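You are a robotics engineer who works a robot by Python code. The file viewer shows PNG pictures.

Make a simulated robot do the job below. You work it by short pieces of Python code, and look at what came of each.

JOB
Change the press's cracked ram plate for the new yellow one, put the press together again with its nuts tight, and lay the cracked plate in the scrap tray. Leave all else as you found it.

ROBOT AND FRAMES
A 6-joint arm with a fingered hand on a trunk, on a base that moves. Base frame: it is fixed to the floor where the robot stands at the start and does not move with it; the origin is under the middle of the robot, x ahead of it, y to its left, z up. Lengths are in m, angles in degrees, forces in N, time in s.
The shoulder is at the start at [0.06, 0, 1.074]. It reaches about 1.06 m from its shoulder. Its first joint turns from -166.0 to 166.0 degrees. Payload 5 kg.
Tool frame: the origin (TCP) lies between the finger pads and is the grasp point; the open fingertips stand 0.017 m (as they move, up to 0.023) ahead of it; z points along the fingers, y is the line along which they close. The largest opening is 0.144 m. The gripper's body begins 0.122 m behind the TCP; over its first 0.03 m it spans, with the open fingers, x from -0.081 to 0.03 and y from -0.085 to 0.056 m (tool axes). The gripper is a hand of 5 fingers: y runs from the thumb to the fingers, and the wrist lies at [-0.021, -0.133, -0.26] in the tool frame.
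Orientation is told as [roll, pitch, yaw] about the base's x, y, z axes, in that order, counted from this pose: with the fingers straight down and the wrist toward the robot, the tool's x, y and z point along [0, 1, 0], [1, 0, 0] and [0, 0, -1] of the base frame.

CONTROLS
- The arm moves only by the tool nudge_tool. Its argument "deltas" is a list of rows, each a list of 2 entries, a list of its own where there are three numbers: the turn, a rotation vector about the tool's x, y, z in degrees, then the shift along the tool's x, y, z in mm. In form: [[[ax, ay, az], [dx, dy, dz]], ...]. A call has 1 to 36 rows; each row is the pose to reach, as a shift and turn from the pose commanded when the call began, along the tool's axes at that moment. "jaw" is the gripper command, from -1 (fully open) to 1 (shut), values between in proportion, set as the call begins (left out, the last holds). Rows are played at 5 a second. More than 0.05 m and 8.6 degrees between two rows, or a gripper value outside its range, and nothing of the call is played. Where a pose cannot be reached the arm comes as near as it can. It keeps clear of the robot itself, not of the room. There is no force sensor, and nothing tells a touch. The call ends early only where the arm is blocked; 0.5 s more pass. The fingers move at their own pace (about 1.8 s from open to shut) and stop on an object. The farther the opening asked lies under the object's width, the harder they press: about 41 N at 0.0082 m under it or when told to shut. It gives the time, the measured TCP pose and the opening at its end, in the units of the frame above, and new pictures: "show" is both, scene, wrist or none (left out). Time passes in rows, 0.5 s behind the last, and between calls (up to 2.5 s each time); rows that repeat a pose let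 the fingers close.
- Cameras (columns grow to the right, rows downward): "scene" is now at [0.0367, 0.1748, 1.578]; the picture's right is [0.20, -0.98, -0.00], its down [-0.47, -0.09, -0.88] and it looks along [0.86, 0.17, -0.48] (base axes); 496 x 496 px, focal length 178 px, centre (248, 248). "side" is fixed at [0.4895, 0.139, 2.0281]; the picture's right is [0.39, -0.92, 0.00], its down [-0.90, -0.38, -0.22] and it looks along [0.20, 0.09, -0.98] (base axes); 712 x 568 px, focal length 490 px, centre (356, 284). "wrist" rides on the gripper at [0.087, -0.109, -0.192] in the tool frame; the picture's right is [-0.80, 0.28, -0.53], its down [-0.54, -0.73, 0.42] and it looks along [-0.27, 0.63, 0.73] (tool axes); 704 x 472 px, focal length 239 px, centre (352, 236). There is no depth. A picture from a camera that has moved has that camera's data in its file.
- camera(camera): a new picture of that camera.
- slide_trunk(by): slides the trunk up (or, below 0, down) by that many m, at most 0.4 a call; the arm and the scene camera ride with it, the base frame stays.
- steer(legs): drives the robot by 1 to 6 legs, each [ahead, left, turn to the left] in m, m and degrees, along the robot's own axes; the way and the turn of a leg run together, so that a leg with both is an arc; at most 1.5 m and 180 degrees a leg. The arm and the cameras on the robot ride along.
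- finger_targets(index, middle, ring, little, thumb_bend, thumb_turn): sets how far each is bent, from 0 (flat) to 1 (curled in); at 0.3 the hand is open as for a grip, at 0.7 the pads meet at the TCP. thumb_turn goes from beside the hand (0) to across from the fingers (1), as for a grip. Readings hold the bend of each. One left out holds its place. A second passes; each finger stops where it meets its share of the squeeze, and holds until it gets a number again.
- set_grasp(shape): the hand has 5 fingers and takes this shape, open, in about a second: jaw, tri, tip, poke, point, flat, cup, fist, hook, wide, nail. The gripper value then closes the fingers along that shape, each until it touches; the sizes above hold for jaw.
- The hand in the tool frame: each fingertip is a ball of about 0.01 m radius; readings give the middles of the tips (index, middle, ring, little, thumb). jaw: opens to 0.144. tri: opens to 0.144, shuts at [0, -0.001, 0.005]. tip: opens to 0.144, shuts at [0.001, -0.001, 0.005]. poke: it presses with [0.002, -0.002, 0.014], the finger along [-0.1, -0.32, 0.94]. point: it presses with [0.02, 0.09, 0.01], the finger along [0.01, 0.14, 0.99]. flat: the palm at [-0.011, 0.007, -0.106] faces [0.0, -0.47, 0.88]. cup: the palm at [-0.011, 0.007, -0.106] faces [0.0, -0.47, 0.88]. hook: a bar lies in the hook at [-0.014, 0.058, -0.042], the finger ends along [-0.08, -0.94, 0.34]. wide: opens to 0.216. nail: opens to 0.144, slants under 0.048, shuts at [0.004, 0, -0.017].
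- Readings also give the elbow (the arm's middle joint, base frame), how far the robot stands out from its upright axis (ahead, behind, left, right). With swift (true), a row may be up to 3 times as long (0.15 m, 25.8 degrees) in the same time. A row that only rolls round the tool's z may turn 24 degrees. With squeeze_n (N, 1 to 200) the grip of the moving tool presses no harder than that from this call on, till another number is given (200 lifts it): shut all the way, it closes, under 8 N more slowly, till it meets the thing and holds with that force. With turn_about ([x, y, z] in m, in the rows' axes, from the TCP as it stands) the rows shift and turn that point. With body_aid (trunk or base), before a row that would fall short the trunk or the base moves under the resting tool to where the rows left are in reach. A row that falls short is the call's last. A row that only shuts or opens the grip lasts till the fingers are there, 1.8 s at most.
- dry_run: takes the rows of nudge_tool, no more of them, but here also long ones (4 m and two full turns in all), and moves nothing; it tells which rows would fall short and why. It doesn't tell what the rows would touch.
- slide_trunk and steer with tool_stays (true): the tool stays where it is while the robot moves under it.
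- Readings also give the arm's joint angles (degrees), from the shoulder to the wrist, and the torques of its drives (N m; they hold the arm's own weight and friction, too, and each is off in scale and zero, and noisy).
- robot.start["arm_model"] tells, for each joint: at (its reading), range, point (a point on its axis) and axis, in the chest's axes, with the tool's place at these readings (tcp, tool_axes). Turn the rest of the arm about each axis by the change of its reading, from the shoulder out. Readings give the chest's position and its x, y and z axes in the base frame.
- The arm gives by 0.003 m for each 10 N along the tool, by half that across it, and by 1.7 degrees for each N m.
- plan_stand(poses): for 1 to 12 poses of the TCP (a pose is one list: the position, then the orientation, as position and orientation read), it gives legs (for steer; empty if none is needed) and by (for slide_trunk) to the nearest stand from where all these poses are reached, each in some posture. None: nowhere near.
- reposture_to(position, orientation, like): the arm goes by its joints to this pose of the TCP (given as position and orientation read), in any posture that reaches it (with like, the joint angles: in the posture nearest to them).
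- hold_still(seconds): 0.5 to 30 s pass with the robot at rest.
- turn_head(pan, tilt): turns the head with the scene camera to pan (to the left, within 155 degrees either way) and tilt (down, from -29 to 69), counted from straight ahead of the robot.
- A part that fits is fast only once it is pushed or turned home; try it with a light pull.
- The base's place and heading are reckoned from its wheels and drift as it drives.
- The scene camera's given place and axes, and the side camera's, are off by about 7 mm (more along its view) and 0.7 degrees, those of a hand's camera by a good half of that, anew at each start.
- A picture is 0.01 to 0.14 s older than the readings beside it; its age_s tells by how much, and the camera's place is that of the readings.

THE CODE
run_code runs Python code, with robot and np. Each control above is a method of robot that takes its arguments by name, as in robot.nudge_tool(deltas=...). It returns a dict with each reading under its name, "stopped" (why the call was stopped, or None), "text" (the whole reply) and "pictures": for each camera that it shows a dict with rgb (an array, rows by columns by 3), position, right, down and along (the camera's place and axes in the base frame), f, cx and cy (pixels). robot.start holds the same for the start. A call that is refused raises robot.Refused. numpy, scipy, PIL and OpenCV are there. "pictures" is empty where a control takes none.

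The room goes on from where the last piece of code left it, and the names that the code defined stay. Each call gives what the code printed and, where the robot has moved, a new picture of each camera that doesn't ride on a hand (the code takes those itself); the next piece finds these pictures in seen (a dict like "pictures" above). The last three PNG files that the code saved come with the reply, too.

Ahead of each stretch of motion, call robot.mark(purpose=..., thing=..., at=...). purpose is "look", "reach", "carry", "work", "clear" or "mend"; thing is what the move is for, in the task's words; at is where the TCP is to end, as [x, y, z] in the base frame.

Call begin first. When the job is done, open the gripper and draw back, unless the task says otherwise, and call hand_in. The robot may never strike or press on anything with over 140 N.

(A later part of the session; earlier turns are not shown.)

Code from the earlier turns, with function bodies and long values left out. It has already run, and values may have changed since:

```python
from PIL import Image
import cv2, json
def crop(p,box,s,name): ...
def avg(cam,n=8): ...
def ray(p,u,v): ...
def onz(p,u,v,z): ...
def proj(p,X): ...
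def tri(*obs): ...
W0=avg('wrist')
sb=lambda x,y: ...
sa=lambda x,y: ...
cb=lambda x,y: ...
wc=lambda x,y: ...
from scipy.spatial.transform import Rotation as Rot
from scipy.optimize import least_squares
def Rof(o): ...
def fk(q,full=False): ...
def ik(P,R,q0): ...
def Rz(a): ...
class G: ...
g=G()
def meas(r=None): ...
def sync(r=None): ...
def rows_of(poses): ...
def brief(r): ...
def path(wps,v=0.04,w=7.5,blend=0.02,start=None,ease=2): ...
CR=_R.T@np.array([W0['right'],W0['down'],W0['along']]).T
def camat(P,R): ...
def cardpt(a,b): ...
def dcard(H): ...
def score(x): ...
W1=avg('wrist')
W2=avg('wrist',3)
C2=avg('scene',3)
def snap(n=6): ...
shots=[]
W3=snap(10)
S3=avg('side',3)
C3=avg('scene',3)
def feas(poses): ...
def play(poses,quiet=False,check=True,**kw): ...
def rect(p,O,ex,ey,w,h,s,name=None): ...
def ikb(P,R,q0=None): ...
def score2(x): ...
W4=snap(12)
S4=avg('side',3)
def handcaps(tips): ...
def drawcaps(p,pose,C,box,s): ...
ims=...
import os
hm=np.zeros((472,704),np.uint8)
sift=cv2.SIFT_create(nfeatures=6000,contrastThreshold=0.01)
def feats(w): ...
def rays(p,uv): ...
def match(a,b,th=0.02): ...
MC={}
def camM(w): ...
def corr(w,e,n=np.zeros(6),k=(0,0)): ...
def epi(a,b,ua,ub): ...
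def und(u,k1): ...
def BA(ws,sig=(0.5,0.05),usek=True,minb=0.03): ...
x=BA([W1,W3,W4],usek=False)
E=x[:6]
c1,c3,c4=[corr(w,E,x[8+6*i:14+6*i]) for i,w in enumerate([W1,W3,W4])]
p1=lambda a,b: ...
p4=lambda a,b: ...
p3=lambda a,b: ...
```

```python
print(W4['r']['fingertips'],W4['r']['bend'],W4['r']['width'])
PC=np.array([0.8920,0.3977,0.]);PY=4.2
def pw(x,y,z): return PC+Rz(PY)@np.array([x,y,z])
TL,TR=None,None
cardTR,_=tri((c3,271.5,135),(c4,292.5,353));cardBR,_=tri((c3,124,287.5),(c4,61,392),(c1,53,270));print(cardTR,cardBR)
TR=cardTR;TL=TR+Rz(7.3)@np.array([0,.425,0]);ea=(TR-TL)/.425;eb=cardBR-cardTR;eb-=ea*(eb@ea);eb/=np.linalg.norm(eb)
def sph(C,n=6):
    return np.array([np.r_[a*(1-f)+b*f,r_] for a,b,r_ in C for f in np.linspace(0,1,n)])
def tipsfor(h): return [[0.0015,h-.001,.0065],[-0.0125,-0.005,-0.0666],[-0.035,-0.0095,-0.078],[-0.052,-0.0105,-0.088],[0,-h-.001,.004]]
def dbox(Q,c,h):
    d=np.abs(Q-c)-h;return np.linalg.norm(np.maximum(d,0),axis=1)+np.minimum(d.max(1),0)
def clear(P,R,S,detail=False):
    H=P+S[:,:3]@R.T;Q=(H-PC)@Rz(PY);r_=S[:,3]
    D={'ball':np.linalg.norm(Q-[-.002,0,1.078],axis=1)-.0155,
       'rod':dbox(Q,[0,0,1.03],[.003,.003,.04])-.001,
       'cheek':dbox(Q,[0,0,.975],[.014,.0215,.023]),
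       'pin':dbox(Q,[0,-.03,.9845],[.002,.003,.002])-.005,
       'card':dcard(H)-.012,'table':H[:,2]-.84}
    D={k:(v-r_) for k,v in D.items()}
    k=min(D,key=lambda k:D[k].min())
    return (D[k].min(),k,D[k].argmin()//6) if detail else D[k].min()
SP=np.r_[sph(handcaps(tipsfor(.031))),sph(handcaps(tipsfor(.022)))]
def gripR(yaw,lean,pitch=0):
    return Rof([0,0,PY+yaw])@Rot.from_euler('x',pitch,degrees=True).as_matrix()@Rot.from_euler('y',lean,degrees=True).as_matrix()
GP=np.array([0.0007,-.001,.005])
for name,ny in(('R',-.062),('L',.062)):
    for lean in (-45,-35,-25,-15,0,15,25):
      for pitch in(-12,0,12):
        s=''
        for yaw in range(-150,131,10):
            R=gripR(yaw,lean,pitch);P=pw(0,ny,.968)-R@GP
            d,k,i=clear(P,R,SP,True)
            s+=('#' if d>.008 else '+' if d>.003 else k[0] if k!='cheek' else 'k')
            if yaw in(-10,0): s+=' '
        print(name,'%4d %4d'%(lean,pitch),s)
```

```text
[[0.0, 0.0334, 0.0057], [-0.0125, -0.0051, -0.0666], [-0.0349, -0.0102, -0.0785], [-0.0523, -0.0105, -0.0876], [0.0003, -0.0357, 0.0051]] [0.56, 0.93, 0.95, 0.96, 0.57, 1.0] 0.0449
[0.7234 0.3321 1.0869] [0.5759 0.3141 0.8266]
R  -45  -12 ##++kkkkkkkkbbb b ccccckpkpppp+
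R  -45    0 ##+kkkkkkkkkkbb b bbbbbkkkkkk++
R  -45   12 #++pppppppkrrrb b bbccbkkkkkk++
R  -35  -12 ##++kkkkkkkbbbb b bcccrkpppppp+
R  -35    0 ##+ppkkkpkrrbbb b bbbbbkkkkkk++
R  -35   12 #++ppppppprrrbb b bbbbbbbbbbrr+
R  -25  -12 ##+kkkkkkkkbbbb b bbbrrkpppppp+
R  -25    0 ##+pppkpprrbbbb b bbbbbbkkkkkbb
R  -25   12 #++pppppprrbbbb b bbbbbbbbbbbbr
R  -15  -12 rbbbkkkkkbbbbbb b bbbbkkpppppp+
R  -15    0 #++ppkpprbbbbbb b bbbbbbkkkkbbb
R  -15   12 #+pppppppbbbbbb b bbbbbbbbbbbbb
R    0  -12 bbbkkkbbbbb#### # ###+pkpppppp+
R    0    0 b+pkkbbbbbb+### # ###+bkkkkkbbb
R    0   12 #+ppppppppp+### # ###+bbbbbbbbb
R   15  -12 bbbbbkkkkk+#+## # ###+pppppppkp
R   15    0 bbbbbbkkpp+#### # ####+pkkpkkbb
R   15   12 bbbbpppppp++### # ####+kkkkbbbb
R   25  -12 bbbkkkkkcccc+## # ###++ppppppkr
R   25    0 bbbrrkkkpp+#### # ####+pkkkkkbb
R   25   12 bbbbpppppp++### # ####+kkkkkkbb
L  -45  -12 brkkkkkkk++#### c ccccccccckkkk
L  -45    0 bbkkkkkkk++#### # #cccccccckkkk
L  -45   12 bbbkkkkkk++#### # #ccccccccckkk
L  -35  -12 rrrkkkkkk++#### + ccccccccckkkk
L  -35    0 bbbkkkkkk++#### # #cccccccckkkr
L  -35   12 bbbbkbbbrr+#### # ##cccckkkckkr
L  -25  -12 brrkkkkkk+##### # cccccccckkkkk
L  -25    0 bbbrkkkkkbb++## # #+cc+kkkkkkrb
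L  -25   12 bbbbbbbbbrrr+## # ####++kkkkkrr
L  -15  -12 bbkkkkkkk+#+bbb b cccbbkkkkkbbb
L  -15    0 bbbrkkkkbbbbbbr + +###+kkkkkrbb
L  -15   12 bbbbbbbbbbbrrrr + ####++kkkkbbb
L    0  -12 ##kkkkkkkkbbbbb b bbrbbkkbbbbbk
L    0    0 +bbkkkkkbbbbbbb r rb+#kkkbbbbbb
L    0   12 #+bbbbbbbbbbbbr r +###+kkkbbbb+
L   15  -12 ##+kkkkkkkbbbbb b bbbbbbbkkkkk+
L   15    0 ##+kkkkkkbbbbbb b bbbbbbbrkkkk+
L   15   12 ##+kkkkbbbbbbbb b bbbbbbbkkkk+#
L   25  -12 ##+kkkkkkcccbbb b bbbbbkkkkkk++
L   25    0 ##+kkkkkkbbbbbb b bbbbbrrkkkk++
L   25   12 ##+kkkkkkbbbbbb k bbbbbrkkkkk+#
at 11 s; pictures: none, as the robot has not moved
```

```python
def hover(pt,R,gp=None): return (np.array(pt)-R@(GP if gp is None else gp),R)
def pclear(ps,S): 
    c=[clear(P,R,S,True) for P,R in ps];i=int(np.argmin([x[0] for x in c]));return i,c[i]
S34=sph(handcaps(tipsfor(.035)))
Rg=gripR(-35,10)
wps=[(np.array([0.86,0.30,1.14]),gripR(0,10)),hover(pw(0,-.068,1.05),Rg),hover(pw(0,-.062,1.005),Rg)]
ps=path(wps,v=0.04,blend=0.03)
print(len(ps),pclear(ps,S34),feas(ps))
for yaw in range(-50,51,20):
    P,R=hover(pw(0,-.062,.968),gripR(yaw,10));print(yaw,ikb(P,R,[0,19,0,103,-19,25,12])[0].round(),clear(P,R,SP,True))
for yaw in range(-50,21,10):
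    P,R=hover(pw(0,.062,.968),gripR(yaw,-35));print(yaw,ikb(P,R,[0,19,0,103,-49,45,42])[0].round(),clear(P,R,SP,True))
q=g.r['joint angles']
for P,R in ps:
    q,e=ikb(P,R,q);print(q.round(),end=' ')
```

```text
15 (14, (np.float64(0.016172952075302637), 'cheek', np.int64(18))) (True, 'every row is in reach\nfingertips at the last pose, as now bent (base frame): [[0.925, 0.314, 1.004], [0.879, 0.314, 1.074], [0.863, 0.295, 1.081], [0.852, 0.28, 1.088], [0.865, 0.35, 1.005]]')
-50 [ -9.  17.   0. 104. -54.  43.  77.] (np.float64(0.004406324456128069), 'pin', np.int64(40))
-30 [ -4.  15.   0. 107. -32.  27.  46.] (np.float64(0.012345325143006906), 'pin', np.int64(40))
-10 [  2.  16.   0. 105.   9.  26. -13.] (np.float64(0.01944238109383354), 'pin', np.int64(40))
10 [  7.  20.   0.  99.  28.  40. -55.] (np.float64(0.019836213225552457), 'pin', np.int64(24))
30 [  9.  27.   0.  89.  27.  58. -80.] (np.float64(0.012266127453101997), 'pin', np.int64(24))
50 [  10.   35.    0.   76.   20.   78. -100.] (np.float64(0.0034684929260280686), 'pin', np.int64(24))
-50 [-29.  57.   0.  44. -88. 122.  21.] (np.float64(0.007593666204299155), 'cheek', np.int64(2))
-40 [-30.  49.   0.  57. -82. 107.  27.] (np.float64(0.012567527909219998), 'cheek', np.int64(2))
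-30 [-30.  43.   0.  68. -79.  94.  30.] (np.float64(0.01790285334667937), 'cheek', np.int64(2))
-20 [-31.  37.   0.  78. -77.  82.  32.] (np.float64(0.02330439918589689), 'cheek', np.int64(2))
-10 [-31.  32.   0.  86. -76.  71.  33.] (np.float64(0.026398443714532472), 'ball', np.int64(10))
0 [-30.  27.   0.  93. -76.  60.  34.] (np.float64(0.02683046321871724), 'ball', np.int64(10))
10 [-28.  22.   0. 100. -76.  48.  33.] (np.float64(0.012622017158732353), 'card', np.int64(21))
20 [-26.  19.   0. 105. -75.  36.  32.] (np.float64(-0.015866686132069627), 'card', np.int64(21))
[ -6. -11.   0. 110.   0.  52. -66.] [ -4.  -9.   0. 108.   1.  52. -64.] [ -2.  -7.   0. 106.   3.  52. -60.] [  1.  -4.   0. 104.   4.  53. -55.] [  3.  -2.   0. 101.   5.  53. -51.] [  5.   1.   0.  99.   6.  54. -46.] [  7.   3.   0.  96.   7.  55. -41.] [  8.   5.   0.  94.   7.  54. -34.] [  7.   6.   0.  96.   3.  50. -22.] [ 4.  6.  0. 98. -4. 44. -7.] [  1.   7.   0. 100. -14.  41.  11.] [ -2.   8.   0. 100. -25.  40.  28.] [ -4.  10.   0. 101. -33.  40.  42.] [ -5.  12.   0. 103. -36.  37.  48.] [ -5.  12.   0. 104. -37.  36.  50.]
at 11 s; pictures: scene, side
```

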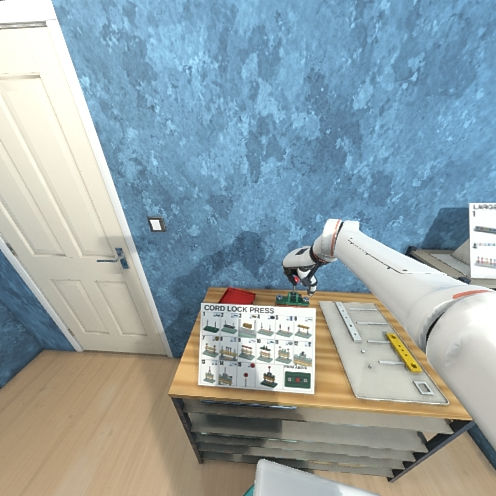

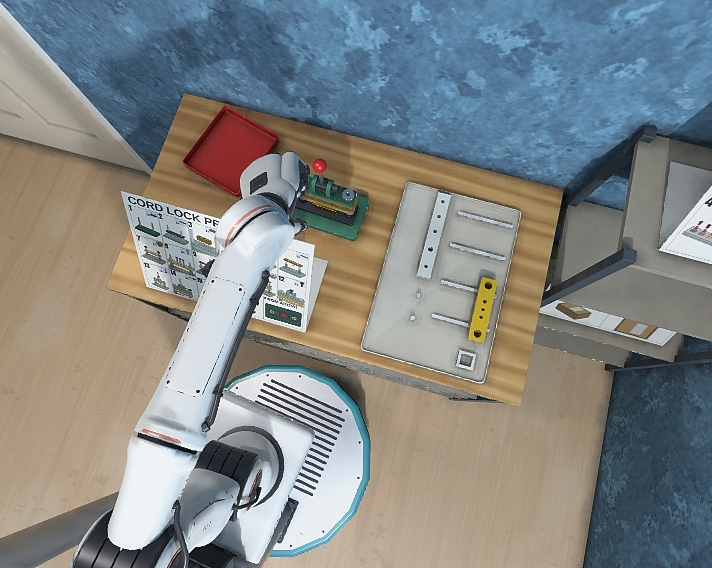

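```python
robot.mark(purpose='reach',thing='right nut',at=pw(0,-.062,.973).round(4).tolist())
pa=path([(np.array([0.86,0.305,1.14]),gripR(10,5)),hover(pw(-.003,-.075,1.085),gripR(-5,10))],blend=0.03)
pb=path([hover(pw(0,-.066,1.04),gripR(-28,10)),hover(pw(0,-.062,1.0),Rg)],start=pa[-1],blend=0.02,v=0.03)
print(pclear(pa,S34),pclear(pb,S34))
play(pa);W5=snap()
play(pb);W6=snap()
crop(W5,(200,130,450,400),4,'a.png');crop(W6,(230,170,430,390),5,'b.png')
print(g.r['fingertips'],g.r['joint angles'])
```

```text
(0, (np.float64(0.03753452474649892), 'card', np.int64(18))) (6, (np.float64(0.015167475694079561), 'cheek', np.int64(18)))
t 13.8 pos [0.8963 0.3185 1.0895] ori [9.8, 0.4, -0.8] w 0.0449 err mm [ 0.8 -2.6 -0.3] deg [-0.2  0.4  0. ] stop None
t 15.6 pos [0.8957 0.3309 1.0053] ori [10.0, 0.1, -30.7] w 0.0449 err mm [-0.9 -3.1  0.5] deg [0.1 0.1 0.1] stop None
[[0.0, 0.0334, 0.0057], [-0.0125, -0.0051, -0.0666], [-0.0349, -0.0102, -0.0785], [-0.0523, -0.0105, -0.0876], [0.0003, -0.0357, 0.0051]] [-4.8, 12.7, 0.0, 104.6, -36.8, 34.5, 50.1]
at 16 s; pictures: scene, side, a.png, b.png
```

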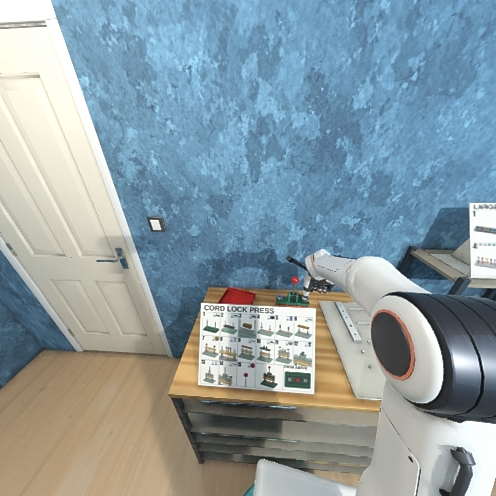

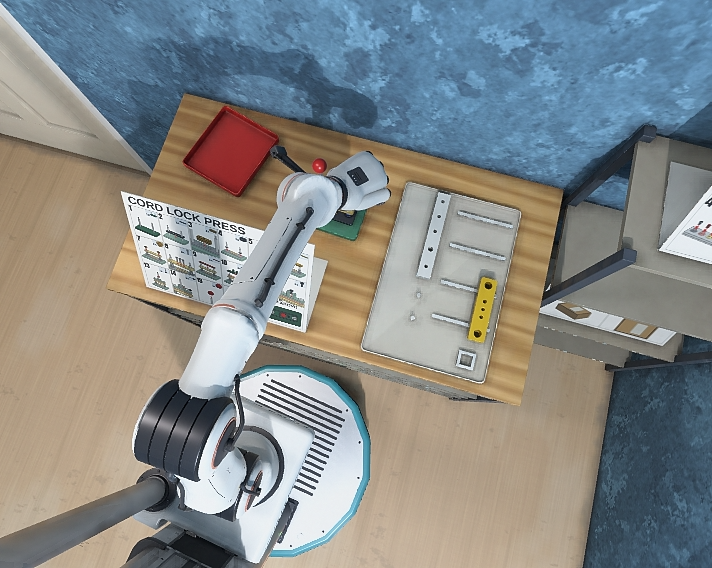

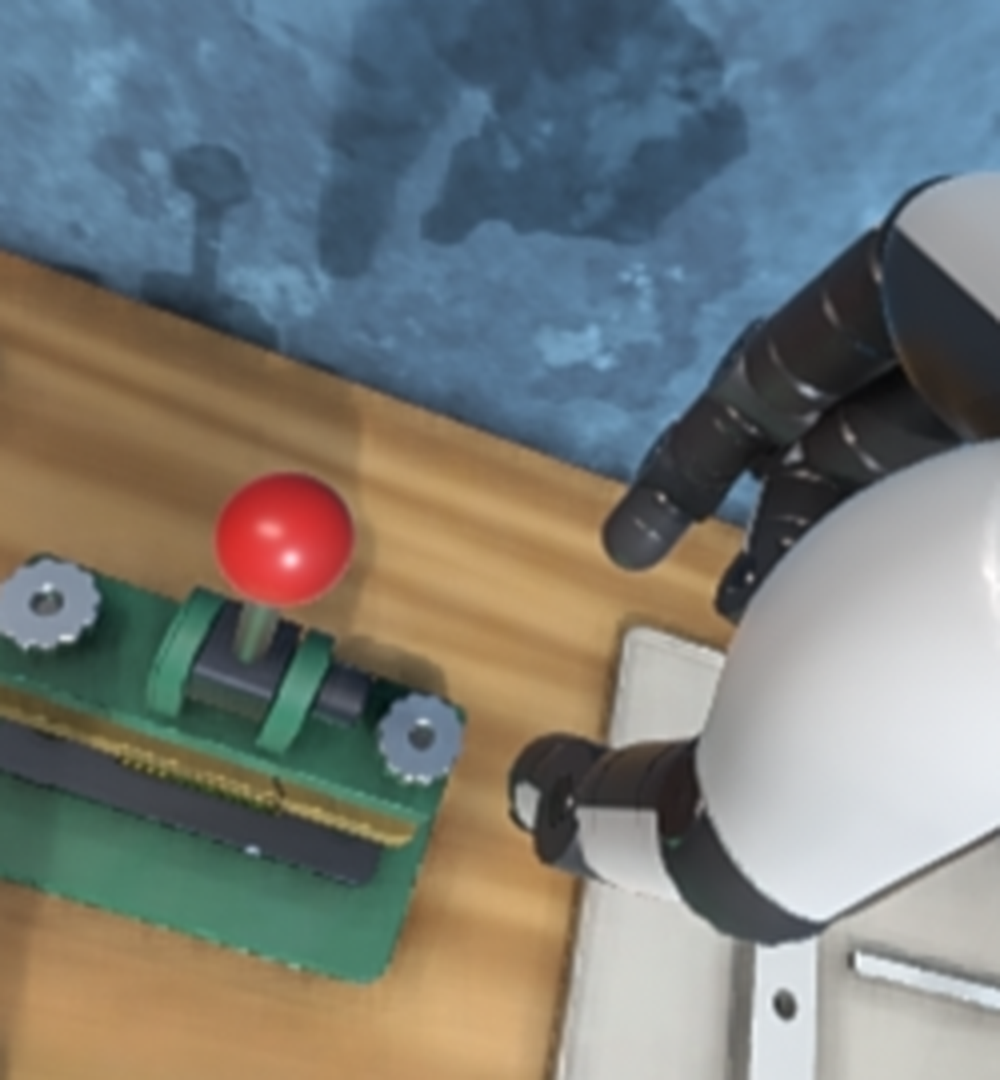

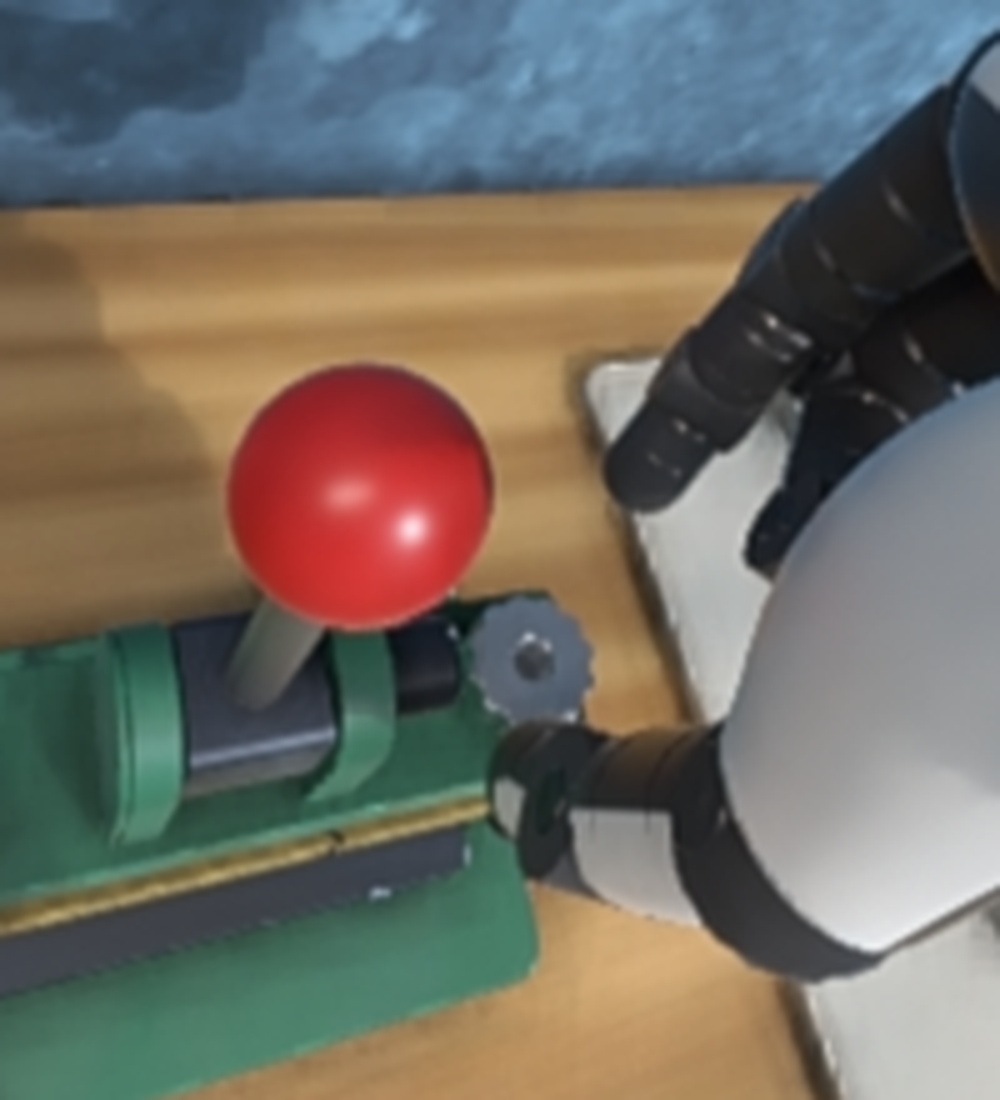

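```python
WS=[W1,W3,W4,W5,W6]
x=BA(WS,usek=False);print(x[8:].reshape(-1,6))
for w in WS:
    P,R=w['pose'];M=camM(w)
    print(R.T@(w['position']-P),np.degrees(Rot.from_matrix(R.T@M@CR.T).as_rotvec()).round(2), 'in cam', (M.T@(P+R@np.array([.087,-.109,-.192])-w['position'])*1000).round(2))
E=x[:6];c1,c3,c4,c5,c6=[corr(w,E,x[8+6*i:14+6*i]) for i,w in enumerate(WS)]
p5=lambda a,b:(c5,200+a/4-.5,130+b/4-.5);p6=lambda a,b:(c6,230+a/5-.5,170+b/5-.5)
for k,o in {'nutR':[p1(830,402),p4(684,770),p3(586,623),p5(421,736),p6(533,657)],'nutL':[p1(303,20),p4(567,185),p3(263,240),p5(46,601)],'ball':[p4(1035,437),p3(643,140),p5(285,538),p6(361,497)],
 'rodfoot':[p1(585,120),p4(705,468),p3(480,378),p5(251,650),p6(256,685)]}.items(): print(k,*tri(*o))
```

```text
pairs 9 e [-3.6062 -2.3913 -1.4634 -0.0937  0.3832 -0.0124 -0.      0.    ] sd [1.3618 0.6227 2.1552 0.06   0.0769 0.0943 0.02   0.02  ] med 0.0807728865146422
[[-0.1533 -0.2569 -0.0031  0.0121 -0.0343 -0.0162]
 [-0.0697  0.2504  0.2536  0.0016  0.0678  0.0222]
 [ 0.2879 -0.1936 -0.4548  0.0164 -0.0149 -0.034 ]
 [ 0.0072  0.3416 -0.2282 -0.0405 -0.035   0.0117]
 [-0.1457 -0.1903  0.4026  0.0084  0.0242  0.016 ]]
[ 0.0882 -0.1098 -0.1925] [-0.06 -0.03 -0.01] in cam [0.87 0.28 1.23]
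[ 0.0889 -0.1099 -0.1932] [-0.04  0.02 -0.06] in cam [1.15 0.92 1.95]
[ 0.0871 -0.1095 -0.1913] [-0.05  0.07  0.11] in cam [ 0.62 -0.63 -0.19]
[ 0.088  -0.1096 -0.1916] [-0.21  0.01 -0.06] in cam [ 1.19 -0.08  0.31]
[ 0.0881 -0.1084 -0.1908] [0.02 0.11 0.04] in cam [ 1.37  0.55 -0.95]
nutR [0.8944 0.3376 0.9722] [array([0.1, 0. ]), array([0.3, 0.1]), array([-0.2,  0.1]), array([ 0.2, -0.3]), array([-0.3,  0.7])]
nutL [0.8849 0.4611 0.9728] [array([-0.5,  0.1]), array([ 0.2, -0.1]), array([0.1, 0.1]), array([0.2, 0. ])]
ball [0.8887 0.3987 1.0775] [array([-0.2, -0.7]), array([0.2, 0.1]), array([0.4, 0.3]), array([ 1. , -0.1])]
rodfoot [0.889  0.3985 0.9969] [array([-0.4, -0.4]), array([0.5, 0.3]), array([-0.8,  0.2]), array([ 0.2, -0.3]), array([ 0.4, -0.4])]
at 16 s; pictures: none, as the robot has not moved
```

```python
def mount():
    ts=[];rs=[]
    for w in [W1,W2]+shots:
        P,R=w['pose'];ts.append(R.T@(w['position']-P));rs.append(Rot.from_matrix(R.T@camM(w)))
    return np.mean(ts,0),Rot.concatenate(rs).mean().as_matrix()
CT,CR=mount();CT=np.array([.0875,-.1093,-.1919])
def tcp(w):
    U,_,Vt=np.linalg.svd(camM(w));R=U@Vt@CR.T;return w['position']-R@CT,R
def cc(w): return corr(w,E,w.get('n',np.zeros(6)))
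for i,w in enumerate(WS): w['n']=x[8+6*i:14+6*i]
def circ(c,r_,n=40,ax=None):
    a=np.linspace(0,2*np.pi,n+1);A=np.eye(3) if ax is None else ax
    return np.array(c)+r_*np.outer(np.cos(a),A[:,0])+r_*np.outer(np.sin(a),A[:,1])
def rrect(c,yaw,hx,hy,r_=0.003):
    pts=[]
    for sx,sy,a0 in((1,1,0),(-1,1,90),(-1,-1,180),(1,-1,270)):
        for a in np.radians(np.linspace(a0,a0+90,5)): pts.append([sx*(hx-r_)+r_*np.cos(a),sy*(hy-r_)+r_*np.sin(a),0])
    pts.append(pts[0]);return np.array(c)+np.array(pts)@Rz(yaw).T
def over(w,box,s,curves=(),balls=(),tips=False,gam=0.8,cam=None):
    c=cam or (cc(w) if 'pose' in w else w)
    a=np.array(Image.fromarray(w['rgb']).crop(box).resize((int((box[2]-box[0])*s),int((box[3]-box[1])*s)),Image.LANCZOS));im=((a/255.)**gam*255).astype(np.uint8)
    f=lambda X:((proj(c,X)+.5-box[:2])*s-.5)
    cols=[(255,0,0),(0,255,255),(255,0,255),(255,255,0),(0,0,255),(255,255,255)]
    for i,cv in enumerate(curves): cv2.polylines(im,[(f(cv)*16).astype(np.int32)],False,cols[i%6],1,cv2.LINE_AA,4)
    balls=list(balls)
    if tips:
        P,R=tcp(w);balls+=[(P+R@np.array(w['r']['fingertips'][i]),.01) for i in (0,4)]
    for X,r_ in balls:
        d=X-c['position'];d/=np.linalg.norm(d);e1=np.cross(d,[0,0,1.]);e1/=np.linalg.norm(e1)
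        cv2.polylines(im,[(f(circ(X,r_,ax=np.array([e1,np.cross(d,e1)]).T))*16).astype(np.int32)],False,(0,255,0),1,cv2.LINE_AA,4)
    return im
def around(w,X,hw,hh=None):
    c=cc(w) if 'pose' in w else w
    u,v=proj(c,X).round().astype(int);hh=hh or hw;return (u-hw,v-hh,u+hw,v+hh)
def save(name,*rows):
    rows=[np.hstack([np.pad(i,((0,max(j.shape[0] for j in r_)-i.shape[0]),(0,0),(0,0))) for i in r_]) if isinstance(r_,list) else r_ for r_ in rows]
    W=max(r_.shape[1] for r_ in rows);Image.fromarray(np.vstack([np.pad(r_,((0,0),(0,W-r_.shape[1]),(0,0))) for r_ in rows])).save(name)
PC=np.array([0.88965,0.39935,0]);PY=4.3;HS=.062
cv=[circ(pw(0,-HS,.9722),.013),circ(pw(0,HS,.9722),.013),circ(pw(0,-HS,.960),.013),circ(pw(0,HS,.960),.013),rrect(pw(0,0,.958),PY,.018,.078),rrect(pw(0,0,.946),PY,.018,.078)]
save('a.png',[over(W1,(100,0,240,110),4.5,cv),over(W4,(280,225,350,335),4.5,cv)],[over(W5,(190,255,330,365),4.5,cv),over(W6,(280,245,380,355),4.5,cv,tips=True)])
```

```text
at 16 s; pictures: a.png
```

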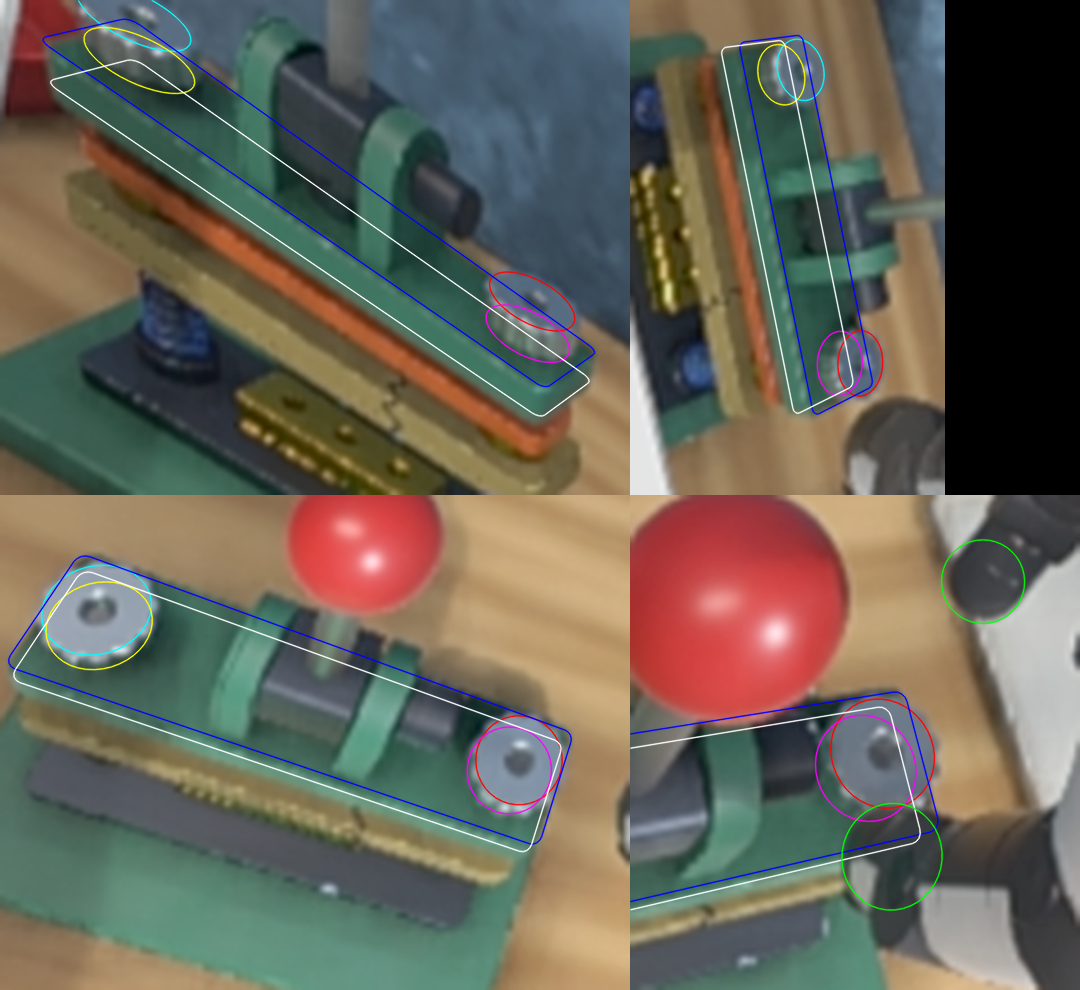

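```python
def resync(w=None,quiet=False):
    w=w or shots[-1];P,R=tcp(w)
    if not quiet: print('resync mm',((P-g.P)*1000).round(2),'deg',np.degrees(Rot.from_matrix(R@g.R.T).as_rotvec()).round(2))
    g.P,g.R=P,R
def err(w=None):
    P,R=tcp(w or shots[-1]);return ((P-g.P)*1000).round(2),np.degrees(Rot.from_matrix(R@g.R.T).as_rotvec()).round(2)
resync()
def jawfor(w): return 1-w/0.072
GP=np.array([0.0003,-.001,.0055])
ps=path([hover(pw(0,-HS,.9685),Rg)],v=0.012)
print(pclear(ps,S34))
play(ps,jaw=jawfor(0.044));W7=snap();print(err(),g.r['fingertips'],g.r['bend'],g.r['joint torques'])
cv=[circ(pw(0,-HS,.9715),.014),rrect(pw(0,0,.9575),PY,.019,.078)]
save('a.png',over(W7,(300,235,400,345),8,cv,tips=True))
```

```text
resync mm [ 0.03 -2.49 -0.75] deg [0.17 0.15 0.08]
(2, (np.float64(0.012629904030431089), 'pin', np.int64(18)))
t 17.1 pos [0.8937 0.3357 0.9741] ori [9.5, -0.2, -30.7] w 0.0438 err mm [-0.8 -0.2  0.2] deg [-0.5  0.1  0.1] stop None
(array([-1.46,  0.78,  0.22]), array([-0.44,  0.19,  0.13])) [[0.0005, 0.0333, 0.0059], [-0.0122, -0.0054, -0.0675], [-0.0349, -0.0102, -0.0785], [-0.0523, -0.0105, -0.0876], [-0.0001, -0.0338, 0.0057]] [0.57, 0.93, 0.95, 0.96, 0.58, 1.0] [0.79, -31.67, -0.75, -24.42, -0.56, -1.55, -0.03]
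at 17 s; pictures: scene, side, a.png
```

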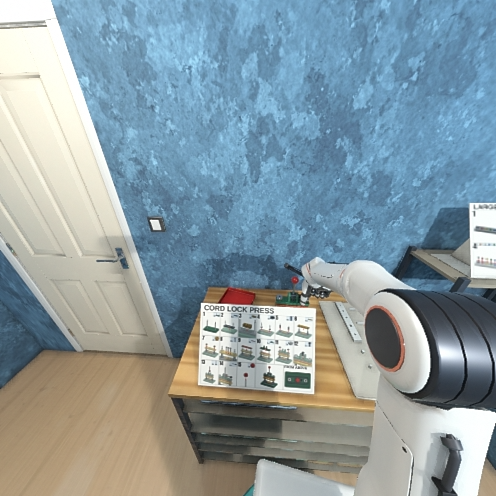

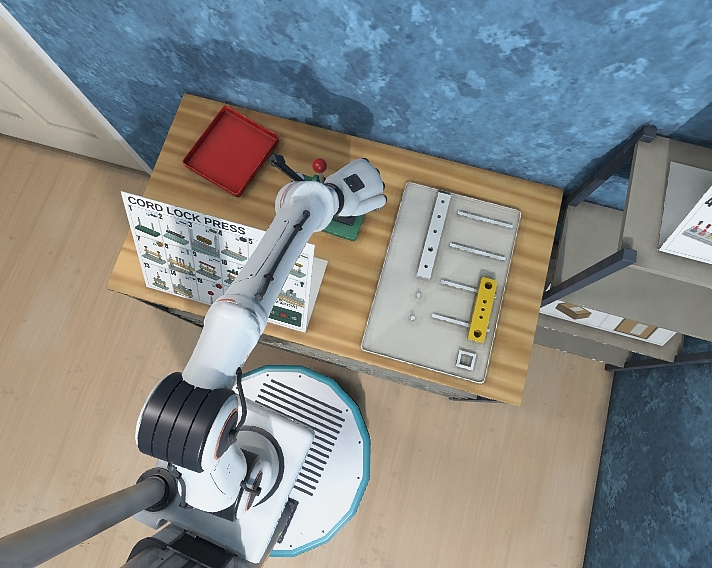

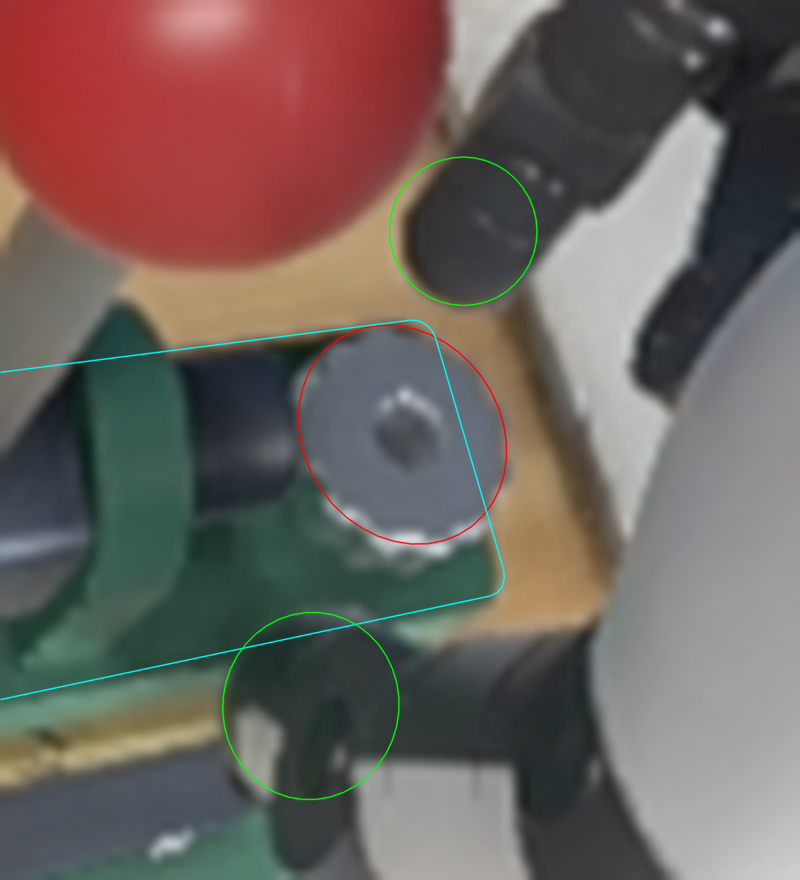

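```python
NR=pw(0,-HS,0)[:2];NL=pw(0,HS,0)[:2]
robot.mark(purpose='work',thing='right nut',at=g.P.round(4).tolist())
Pc=g.P+np.array([.0008,-.0004,0])
play([(Pc,g.R)],jaw=1,squeeze_n=30);W8=snap();print(err(),g.r['fingertips'],g.r['bend'],g.r['joint torques'])
def tipsw(w):
    P,R=tcp(w);return P+np.array(w['r']['fingertips'])[[0,4]]@R.T
print(tipsw(W8),tipsw(W8).mean(0)[:2]-NR)
save('a.png',over(W8,(300,235,400,345),8,cv,tips=True))
```

```text
t 18.8 pos [0.894  0.3353 0.9722] ori [9.5, 0.1, -30.7] w 0.0186 err mm [-1.3 -0.2 -1.7] deg [-0.4  0.3  0.1] stop None
(array([-2.52,  0.35, -0.55]), array([-0.41,  0.28, -0.01])) [[0.0147, 0.0155, 0.004], [-0.0118, -0.0051, -0.0767], [-0.0347, -0.0094, -0.0865], [-0.0507, -0.0106, -0.0948], [-0.0127, -0.0162, 0.0028]] [0.66, 0.98, 0.99, 1.0, 0.65, 1.0] [2.41, -32.7, -0.47, -27.91, -1.13, -1.94, -0.06]
[[0.9139 0.341  0.9718]
 [0.8727 0.3338 0.9685]] [-0.001  -0.0001]
at 19 s; pictures: scene, side, a.png
```

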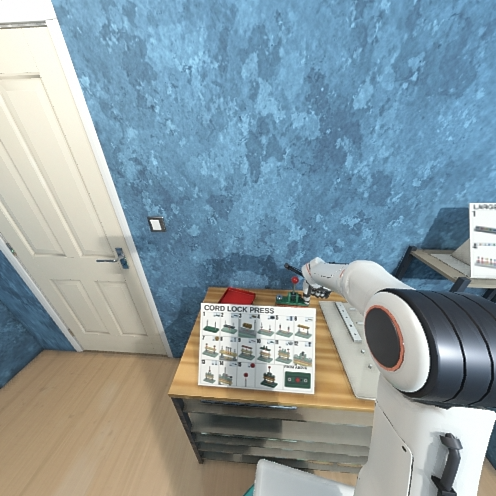

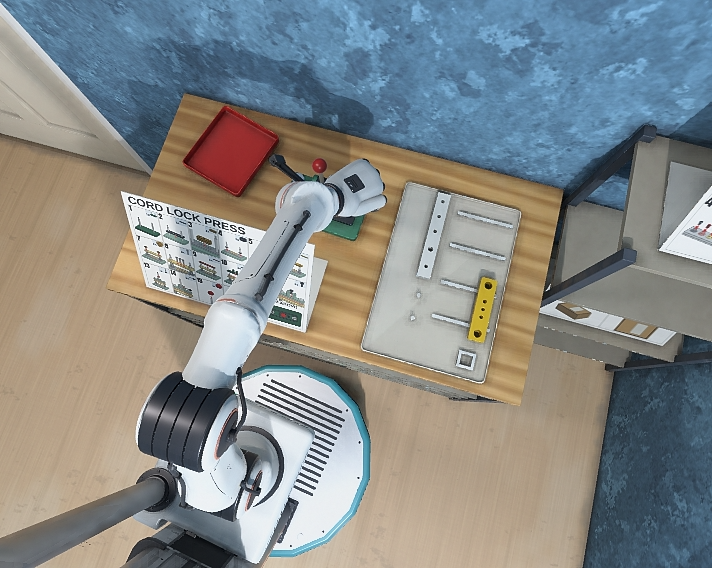

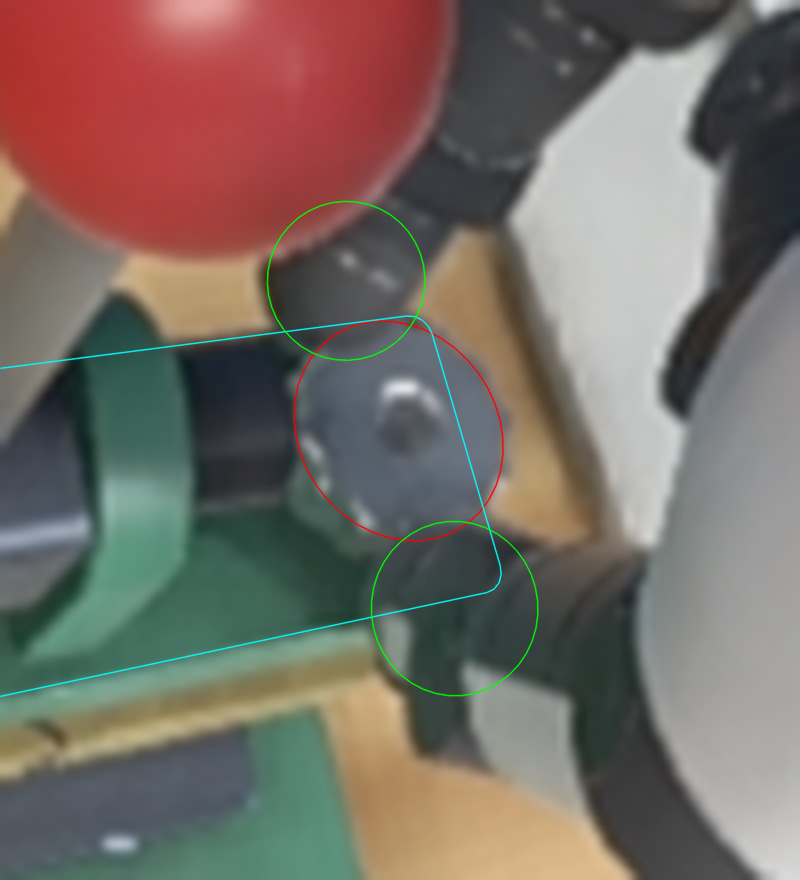

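```python
def topv(w,c,z,h=.022,s=9000,gam=.7):
    cm=cc(w) if 'pose' in w else w
    O=np.array([c[0]+h,c[1]+h,z]);im=rect(cm,O,np.array([0,-1.,0]),np.array([-1.,0,0]),2*h,2*h,s)
    return ((im/255.)**gam*255).astype(np.uint8)
save('a.png',[topv(w,NR,.9715) for w in (W5,W6,W7)],[topv(w,NR,.9715) for w in (W8,)]+[over(W8,(260,160,460,360),2)])
print(g.r['text'])
```

```text
clock: 18.8
position: [0.894, 0.3353, 0.9722]
orientation: [9.5, 0.1, -30.7]
width: 0.0186
shape: tip
bend: [0.66, 0.98, 0.99, 1.0, 0.65, 1.0]
fingertips: [[0.0147, 0.0155, 0.004], [-0.0118, -0.0051, -0.0767], [-0.0347, -0.0094, -0.0865], [-0.0507, -0.0106, -0.0948], [-0.0127, -0.0162, 0.0028]]
joint angles: [-5.6, 14.4, 0.0, 107.0, -41.1, 31.1, 56.9]
joint torques: [2.41, -32.7, -0.47, -27.91, -1.13, -1.94, -0.06]
elbow: [0.3734, 0.3114, 1.4065]
joints allow a turn about the tool's z of: [120.0, -10.0]
trunk travel left (down, up): [-0.483, 0.107]
robot x, y, heading: [0.1883, 0.3039, -0.4]
stands out: [0.76, 0.319, 0.319, 0.319]
chest position: [0.1914, 0.3035, 1.0734]
chest axes: [[1.0, -0.005, -0.0009], [0.005, 1.0, -0.0007], [0.0009, 0.0007, 1.0]]
head pan, tilt: [11.3, 28.6]
at 19 s; pictures: a.png
```

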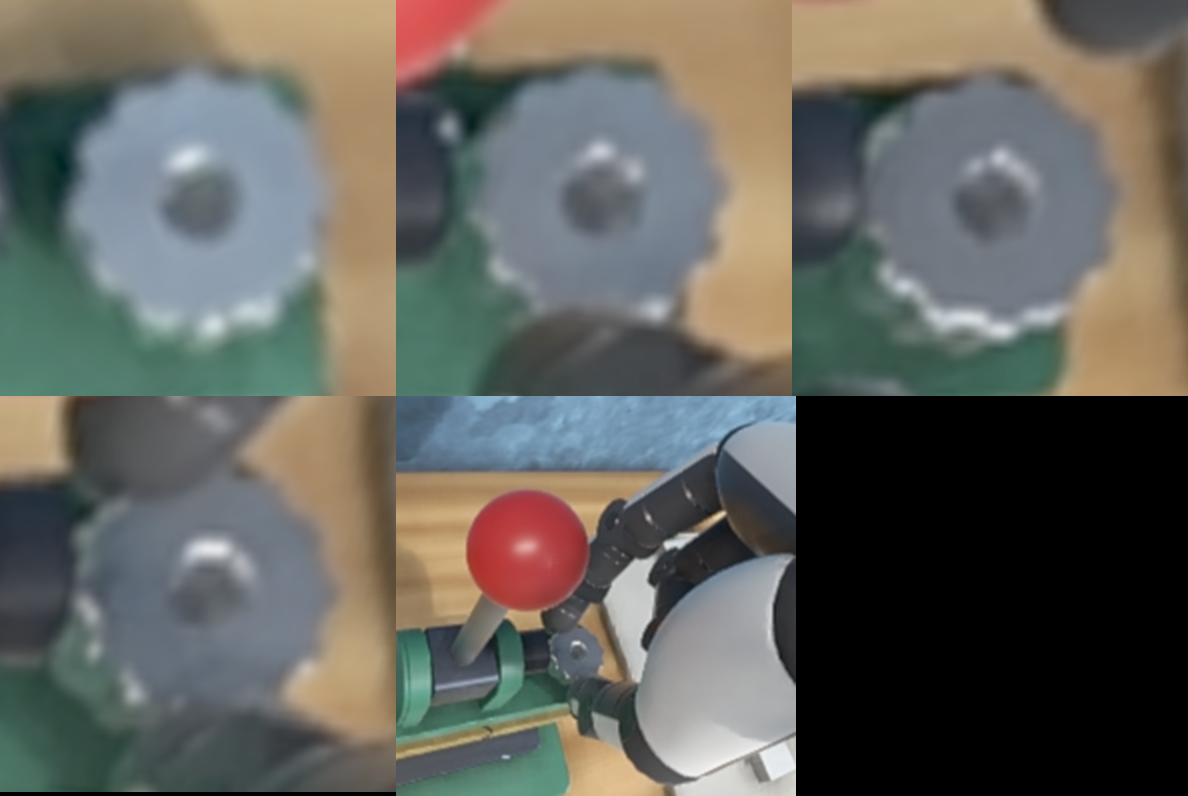

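```python
def arc(c,z0,z1,y0,y1,lean,step=8.3,pitch=0,ease=1):
    n=int(np.ceil(abs(y1-y0)/step+ease));sp=np.minimum(1,np.minimum(np.arange(1,n+1),np.arange(n,0,-1))/(ease+1.));s=np.cumsum(sp)/sp.sum()
    return [hover([c[0],c[1],z0+(z1-z0)*t],gripR(y0+(y1-y0)*t,lean,pitch)) for t in s]
def status(w=None):
    w=w or shots[-1];t=tipsw(w);d=t[0]-t[1]
    print('err',*err(w),'tips',w['r']['fingertips'][0],w['r']['fingertips'][4],'mid',t.mean(0),'dz %.1f gap %.1f ang %.1f'%(d[2]*1000,np.linalg.norm(d)*1000,np.degrees(np.arctan2(d[1],d[0]))-PY),'tq',w['r']['joint torques'])
play(arc(NR+[.0005,0],.9685,.9685,-35,35,10),jaw=1,squeeze_n=12);W9=snap();status()
save('a.png',[topv(W8,NR,.9715),topv(W9,NR,.9715)],over(W9,(290,235,400,345),7,cv,tips=True))
```

```text
t 21.4 pos [0.8952 0.3399 0.9737] ori [9.7, -0.1, 39.4] w 0.0203 err mm [-1.2  2.7 -0.2] deg [-0.2 -0.3  0.1] stop None
err [-2.83  2.27  0.06] [-0.25 -0.21 -0.09] tips [0.0002, 0.0196, 0.0058] [0.0029, -0.0228, 0.0056] mid [0.8907 0.3404 0.9686] dz -0.6 gap 42.5 ang 31.4 tq [2.93, -39.76, -1.19, -26.52, 1.79, -1.36, -0.33]
at 21 s; pictures: scene, side, a.png
```

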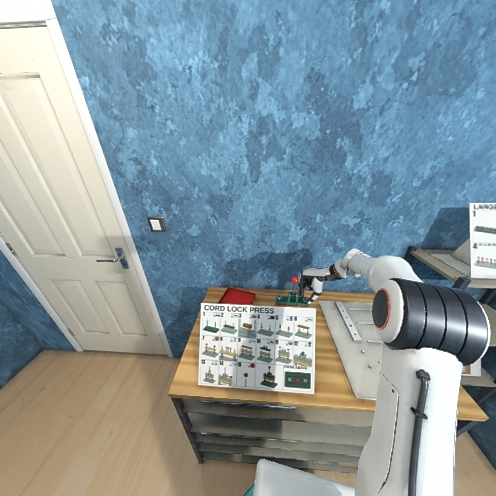

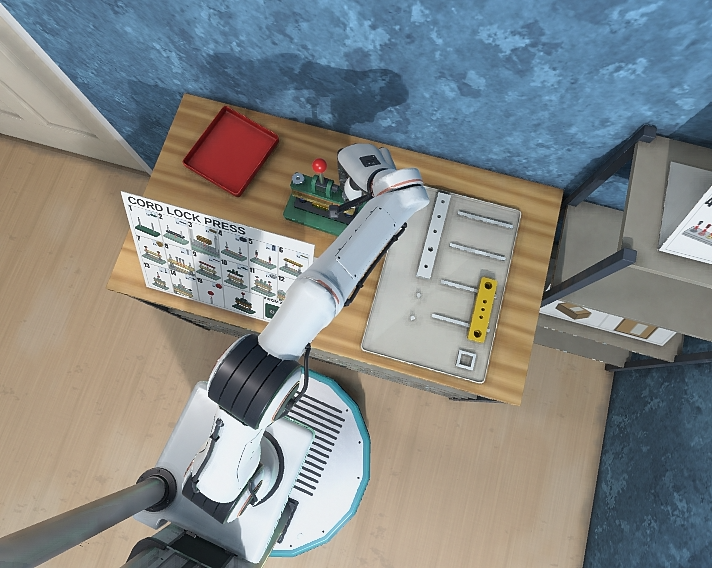

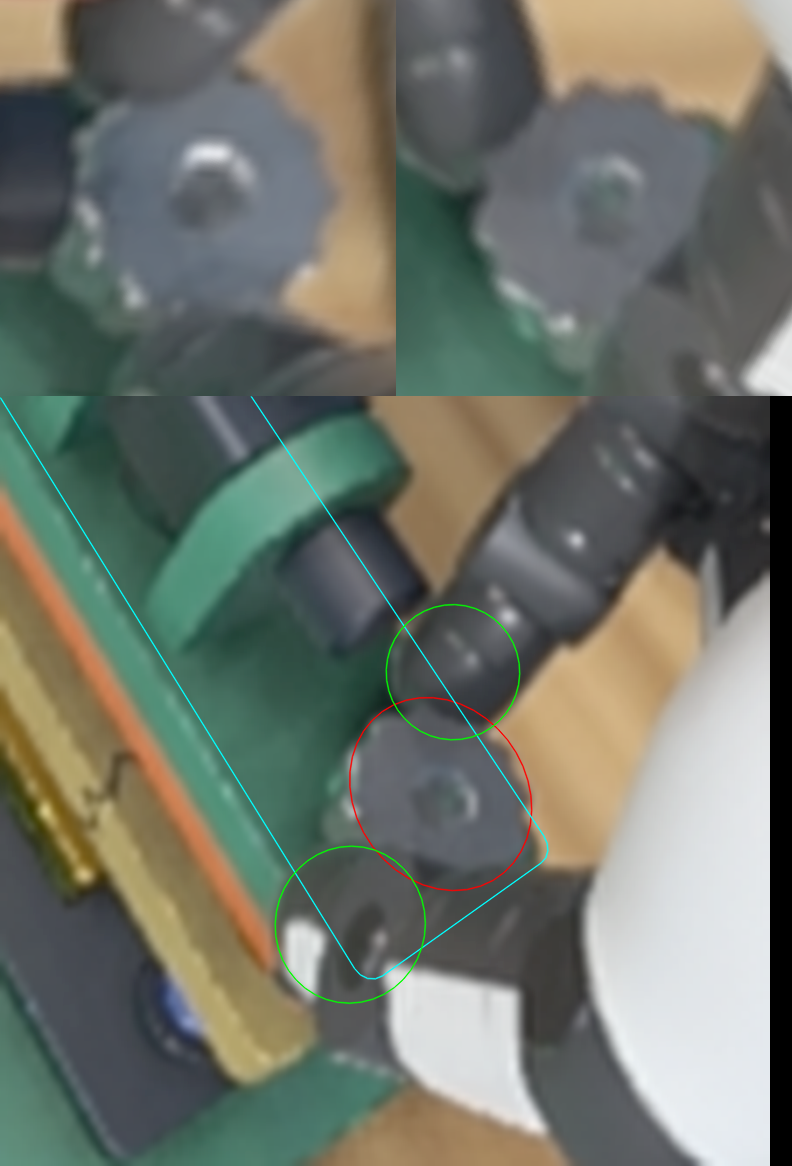

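```python
WS=[W1,W3,W4,W5,W6,W7,W9]
x=BA(WS,usek=False,sig=(0.3,0.04));print(x[8:].reshape(-1,6))
E=x[:6]
for i,w in enumerate(WS): w['n']=x[8+6*i:14+6*i]
c1,c3,c4,c5,c6,c7,c9=[cc(w) for w in WS]
for k,o in {'nutR':[p1(830,402),p4(684,770),p3(586,623),p5(421,736),p6(533,657)],'nutL':[p1(303,20),p4(567,185),p3(263,240),p5(46,601)],'ball':[p4(1035,437),p3(643,140),p5(285,538),p6(361,497)]}.items(): print(k,*tri(*o))
for w in [W1,W2]+shots:
    P,R=w['pose'];print(R.T@(w['position']-P),np.degrees(Rot.from_matrix(R.T@camM(w)@CR.T).as_rotvec()).round(2),w['r']['chest position'] if 'r' in w else '')
save('a.png',[topv(w,NR,.9715) for w in (W5,W6,W7)],[topv(w,NR,.9715) for w in (W8,W9)])
```

```text
pairs 18 e [-3.141  -2.4965 -1.2702 -0.0751  0.3801 -0.0345  0.     -0.    ] sd [0.5634 0.404  0.8764 0.0369 0.048  0.0582 0.02   0.02  ] med 0.07834606469558429
[[-0.094  -0.2056  0.0428 -0.0021 -0.0441 -0.0092]
 [-0.0874  0.3155  0.2277 -0.0175  0.0578  0.0302]
 [ 0.1233 -0.0562 -0.3959 -0.0097 -0.0279 -0.0324]
 [-0.1041  0.4949 -0.3288 -0.0539 -0.0391  0.0228]
 [-0.2461 -0.0141  0.1266 -0.0039  0.0215  0.0162]
 [ 0.06   -0.0876  0.3864  0.0465  0.012  -0.0587]
 [ 0.3252 -0.4653 -0.0683  0.0396  0.0247  0.0306]]
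nutR [0.8944 0.3373 0.9724] [array([ 0. , -0.1]), array([0.3, 0.2]), array([-0.2,  0.1]), array([ 0.2, -0.3]), array([-0.4,  0.5])]
nutL [0.8851 0.4608 0.9729] [array([-0.5,  0. ]), array([0.2, 0. ]), array([0.1, 0.1]), array([ 0.2, -0.1])]
ball [0.8886 0.3985 1.0777] [array([-0.2, -0.6]), array([0.2, 0. ]), array([0.2, 0.3]), array([ 0.9, -0.3])]
[ 0.0882 -0.1098 -0.1925] [ 0.02 -0.07 -0.01] 
[ 0.0878 -0.1101 -0.1923] [-0.08  0.04 -0.02] [0.1906, 0.3035, 1.0732]
[ 0.0889 -0.1099 -0.1932] [ 0.05 -0.03 -0.07] [0.1908, 0.3028, 1.0726]
[ 0.0871 -0.1095 -0.1913] [0.03 0.02 0.11] [0.1912, 0.3033, 1.0726]
[ 0.088  -0.1096 -0.1916] [-0.13 -0.03 -0.06] [0.1916, 0.3031, 1.0734]
[ 0.0881 -0.1084 -0.1908] [0.11 0.07 0.04] [0.1916, 0.3033, 1.0734]
[ 0.088  -0.1099 -0.1921] [ 0.14  0.02 -0.01] [0.1916, 0.3033, 1.0734]
[ 0.0877 -0.1108 -0.1929] [-0.08  0.01  0.1 ] [0.1914, 0.3035, 1.0734]
[ 0.0887 -0.1103 -0.1921] [ 0.06 -0.02  0.21] [0.1916, 0.3034, 1.0734]
at 21 s; pictures: a.png
```

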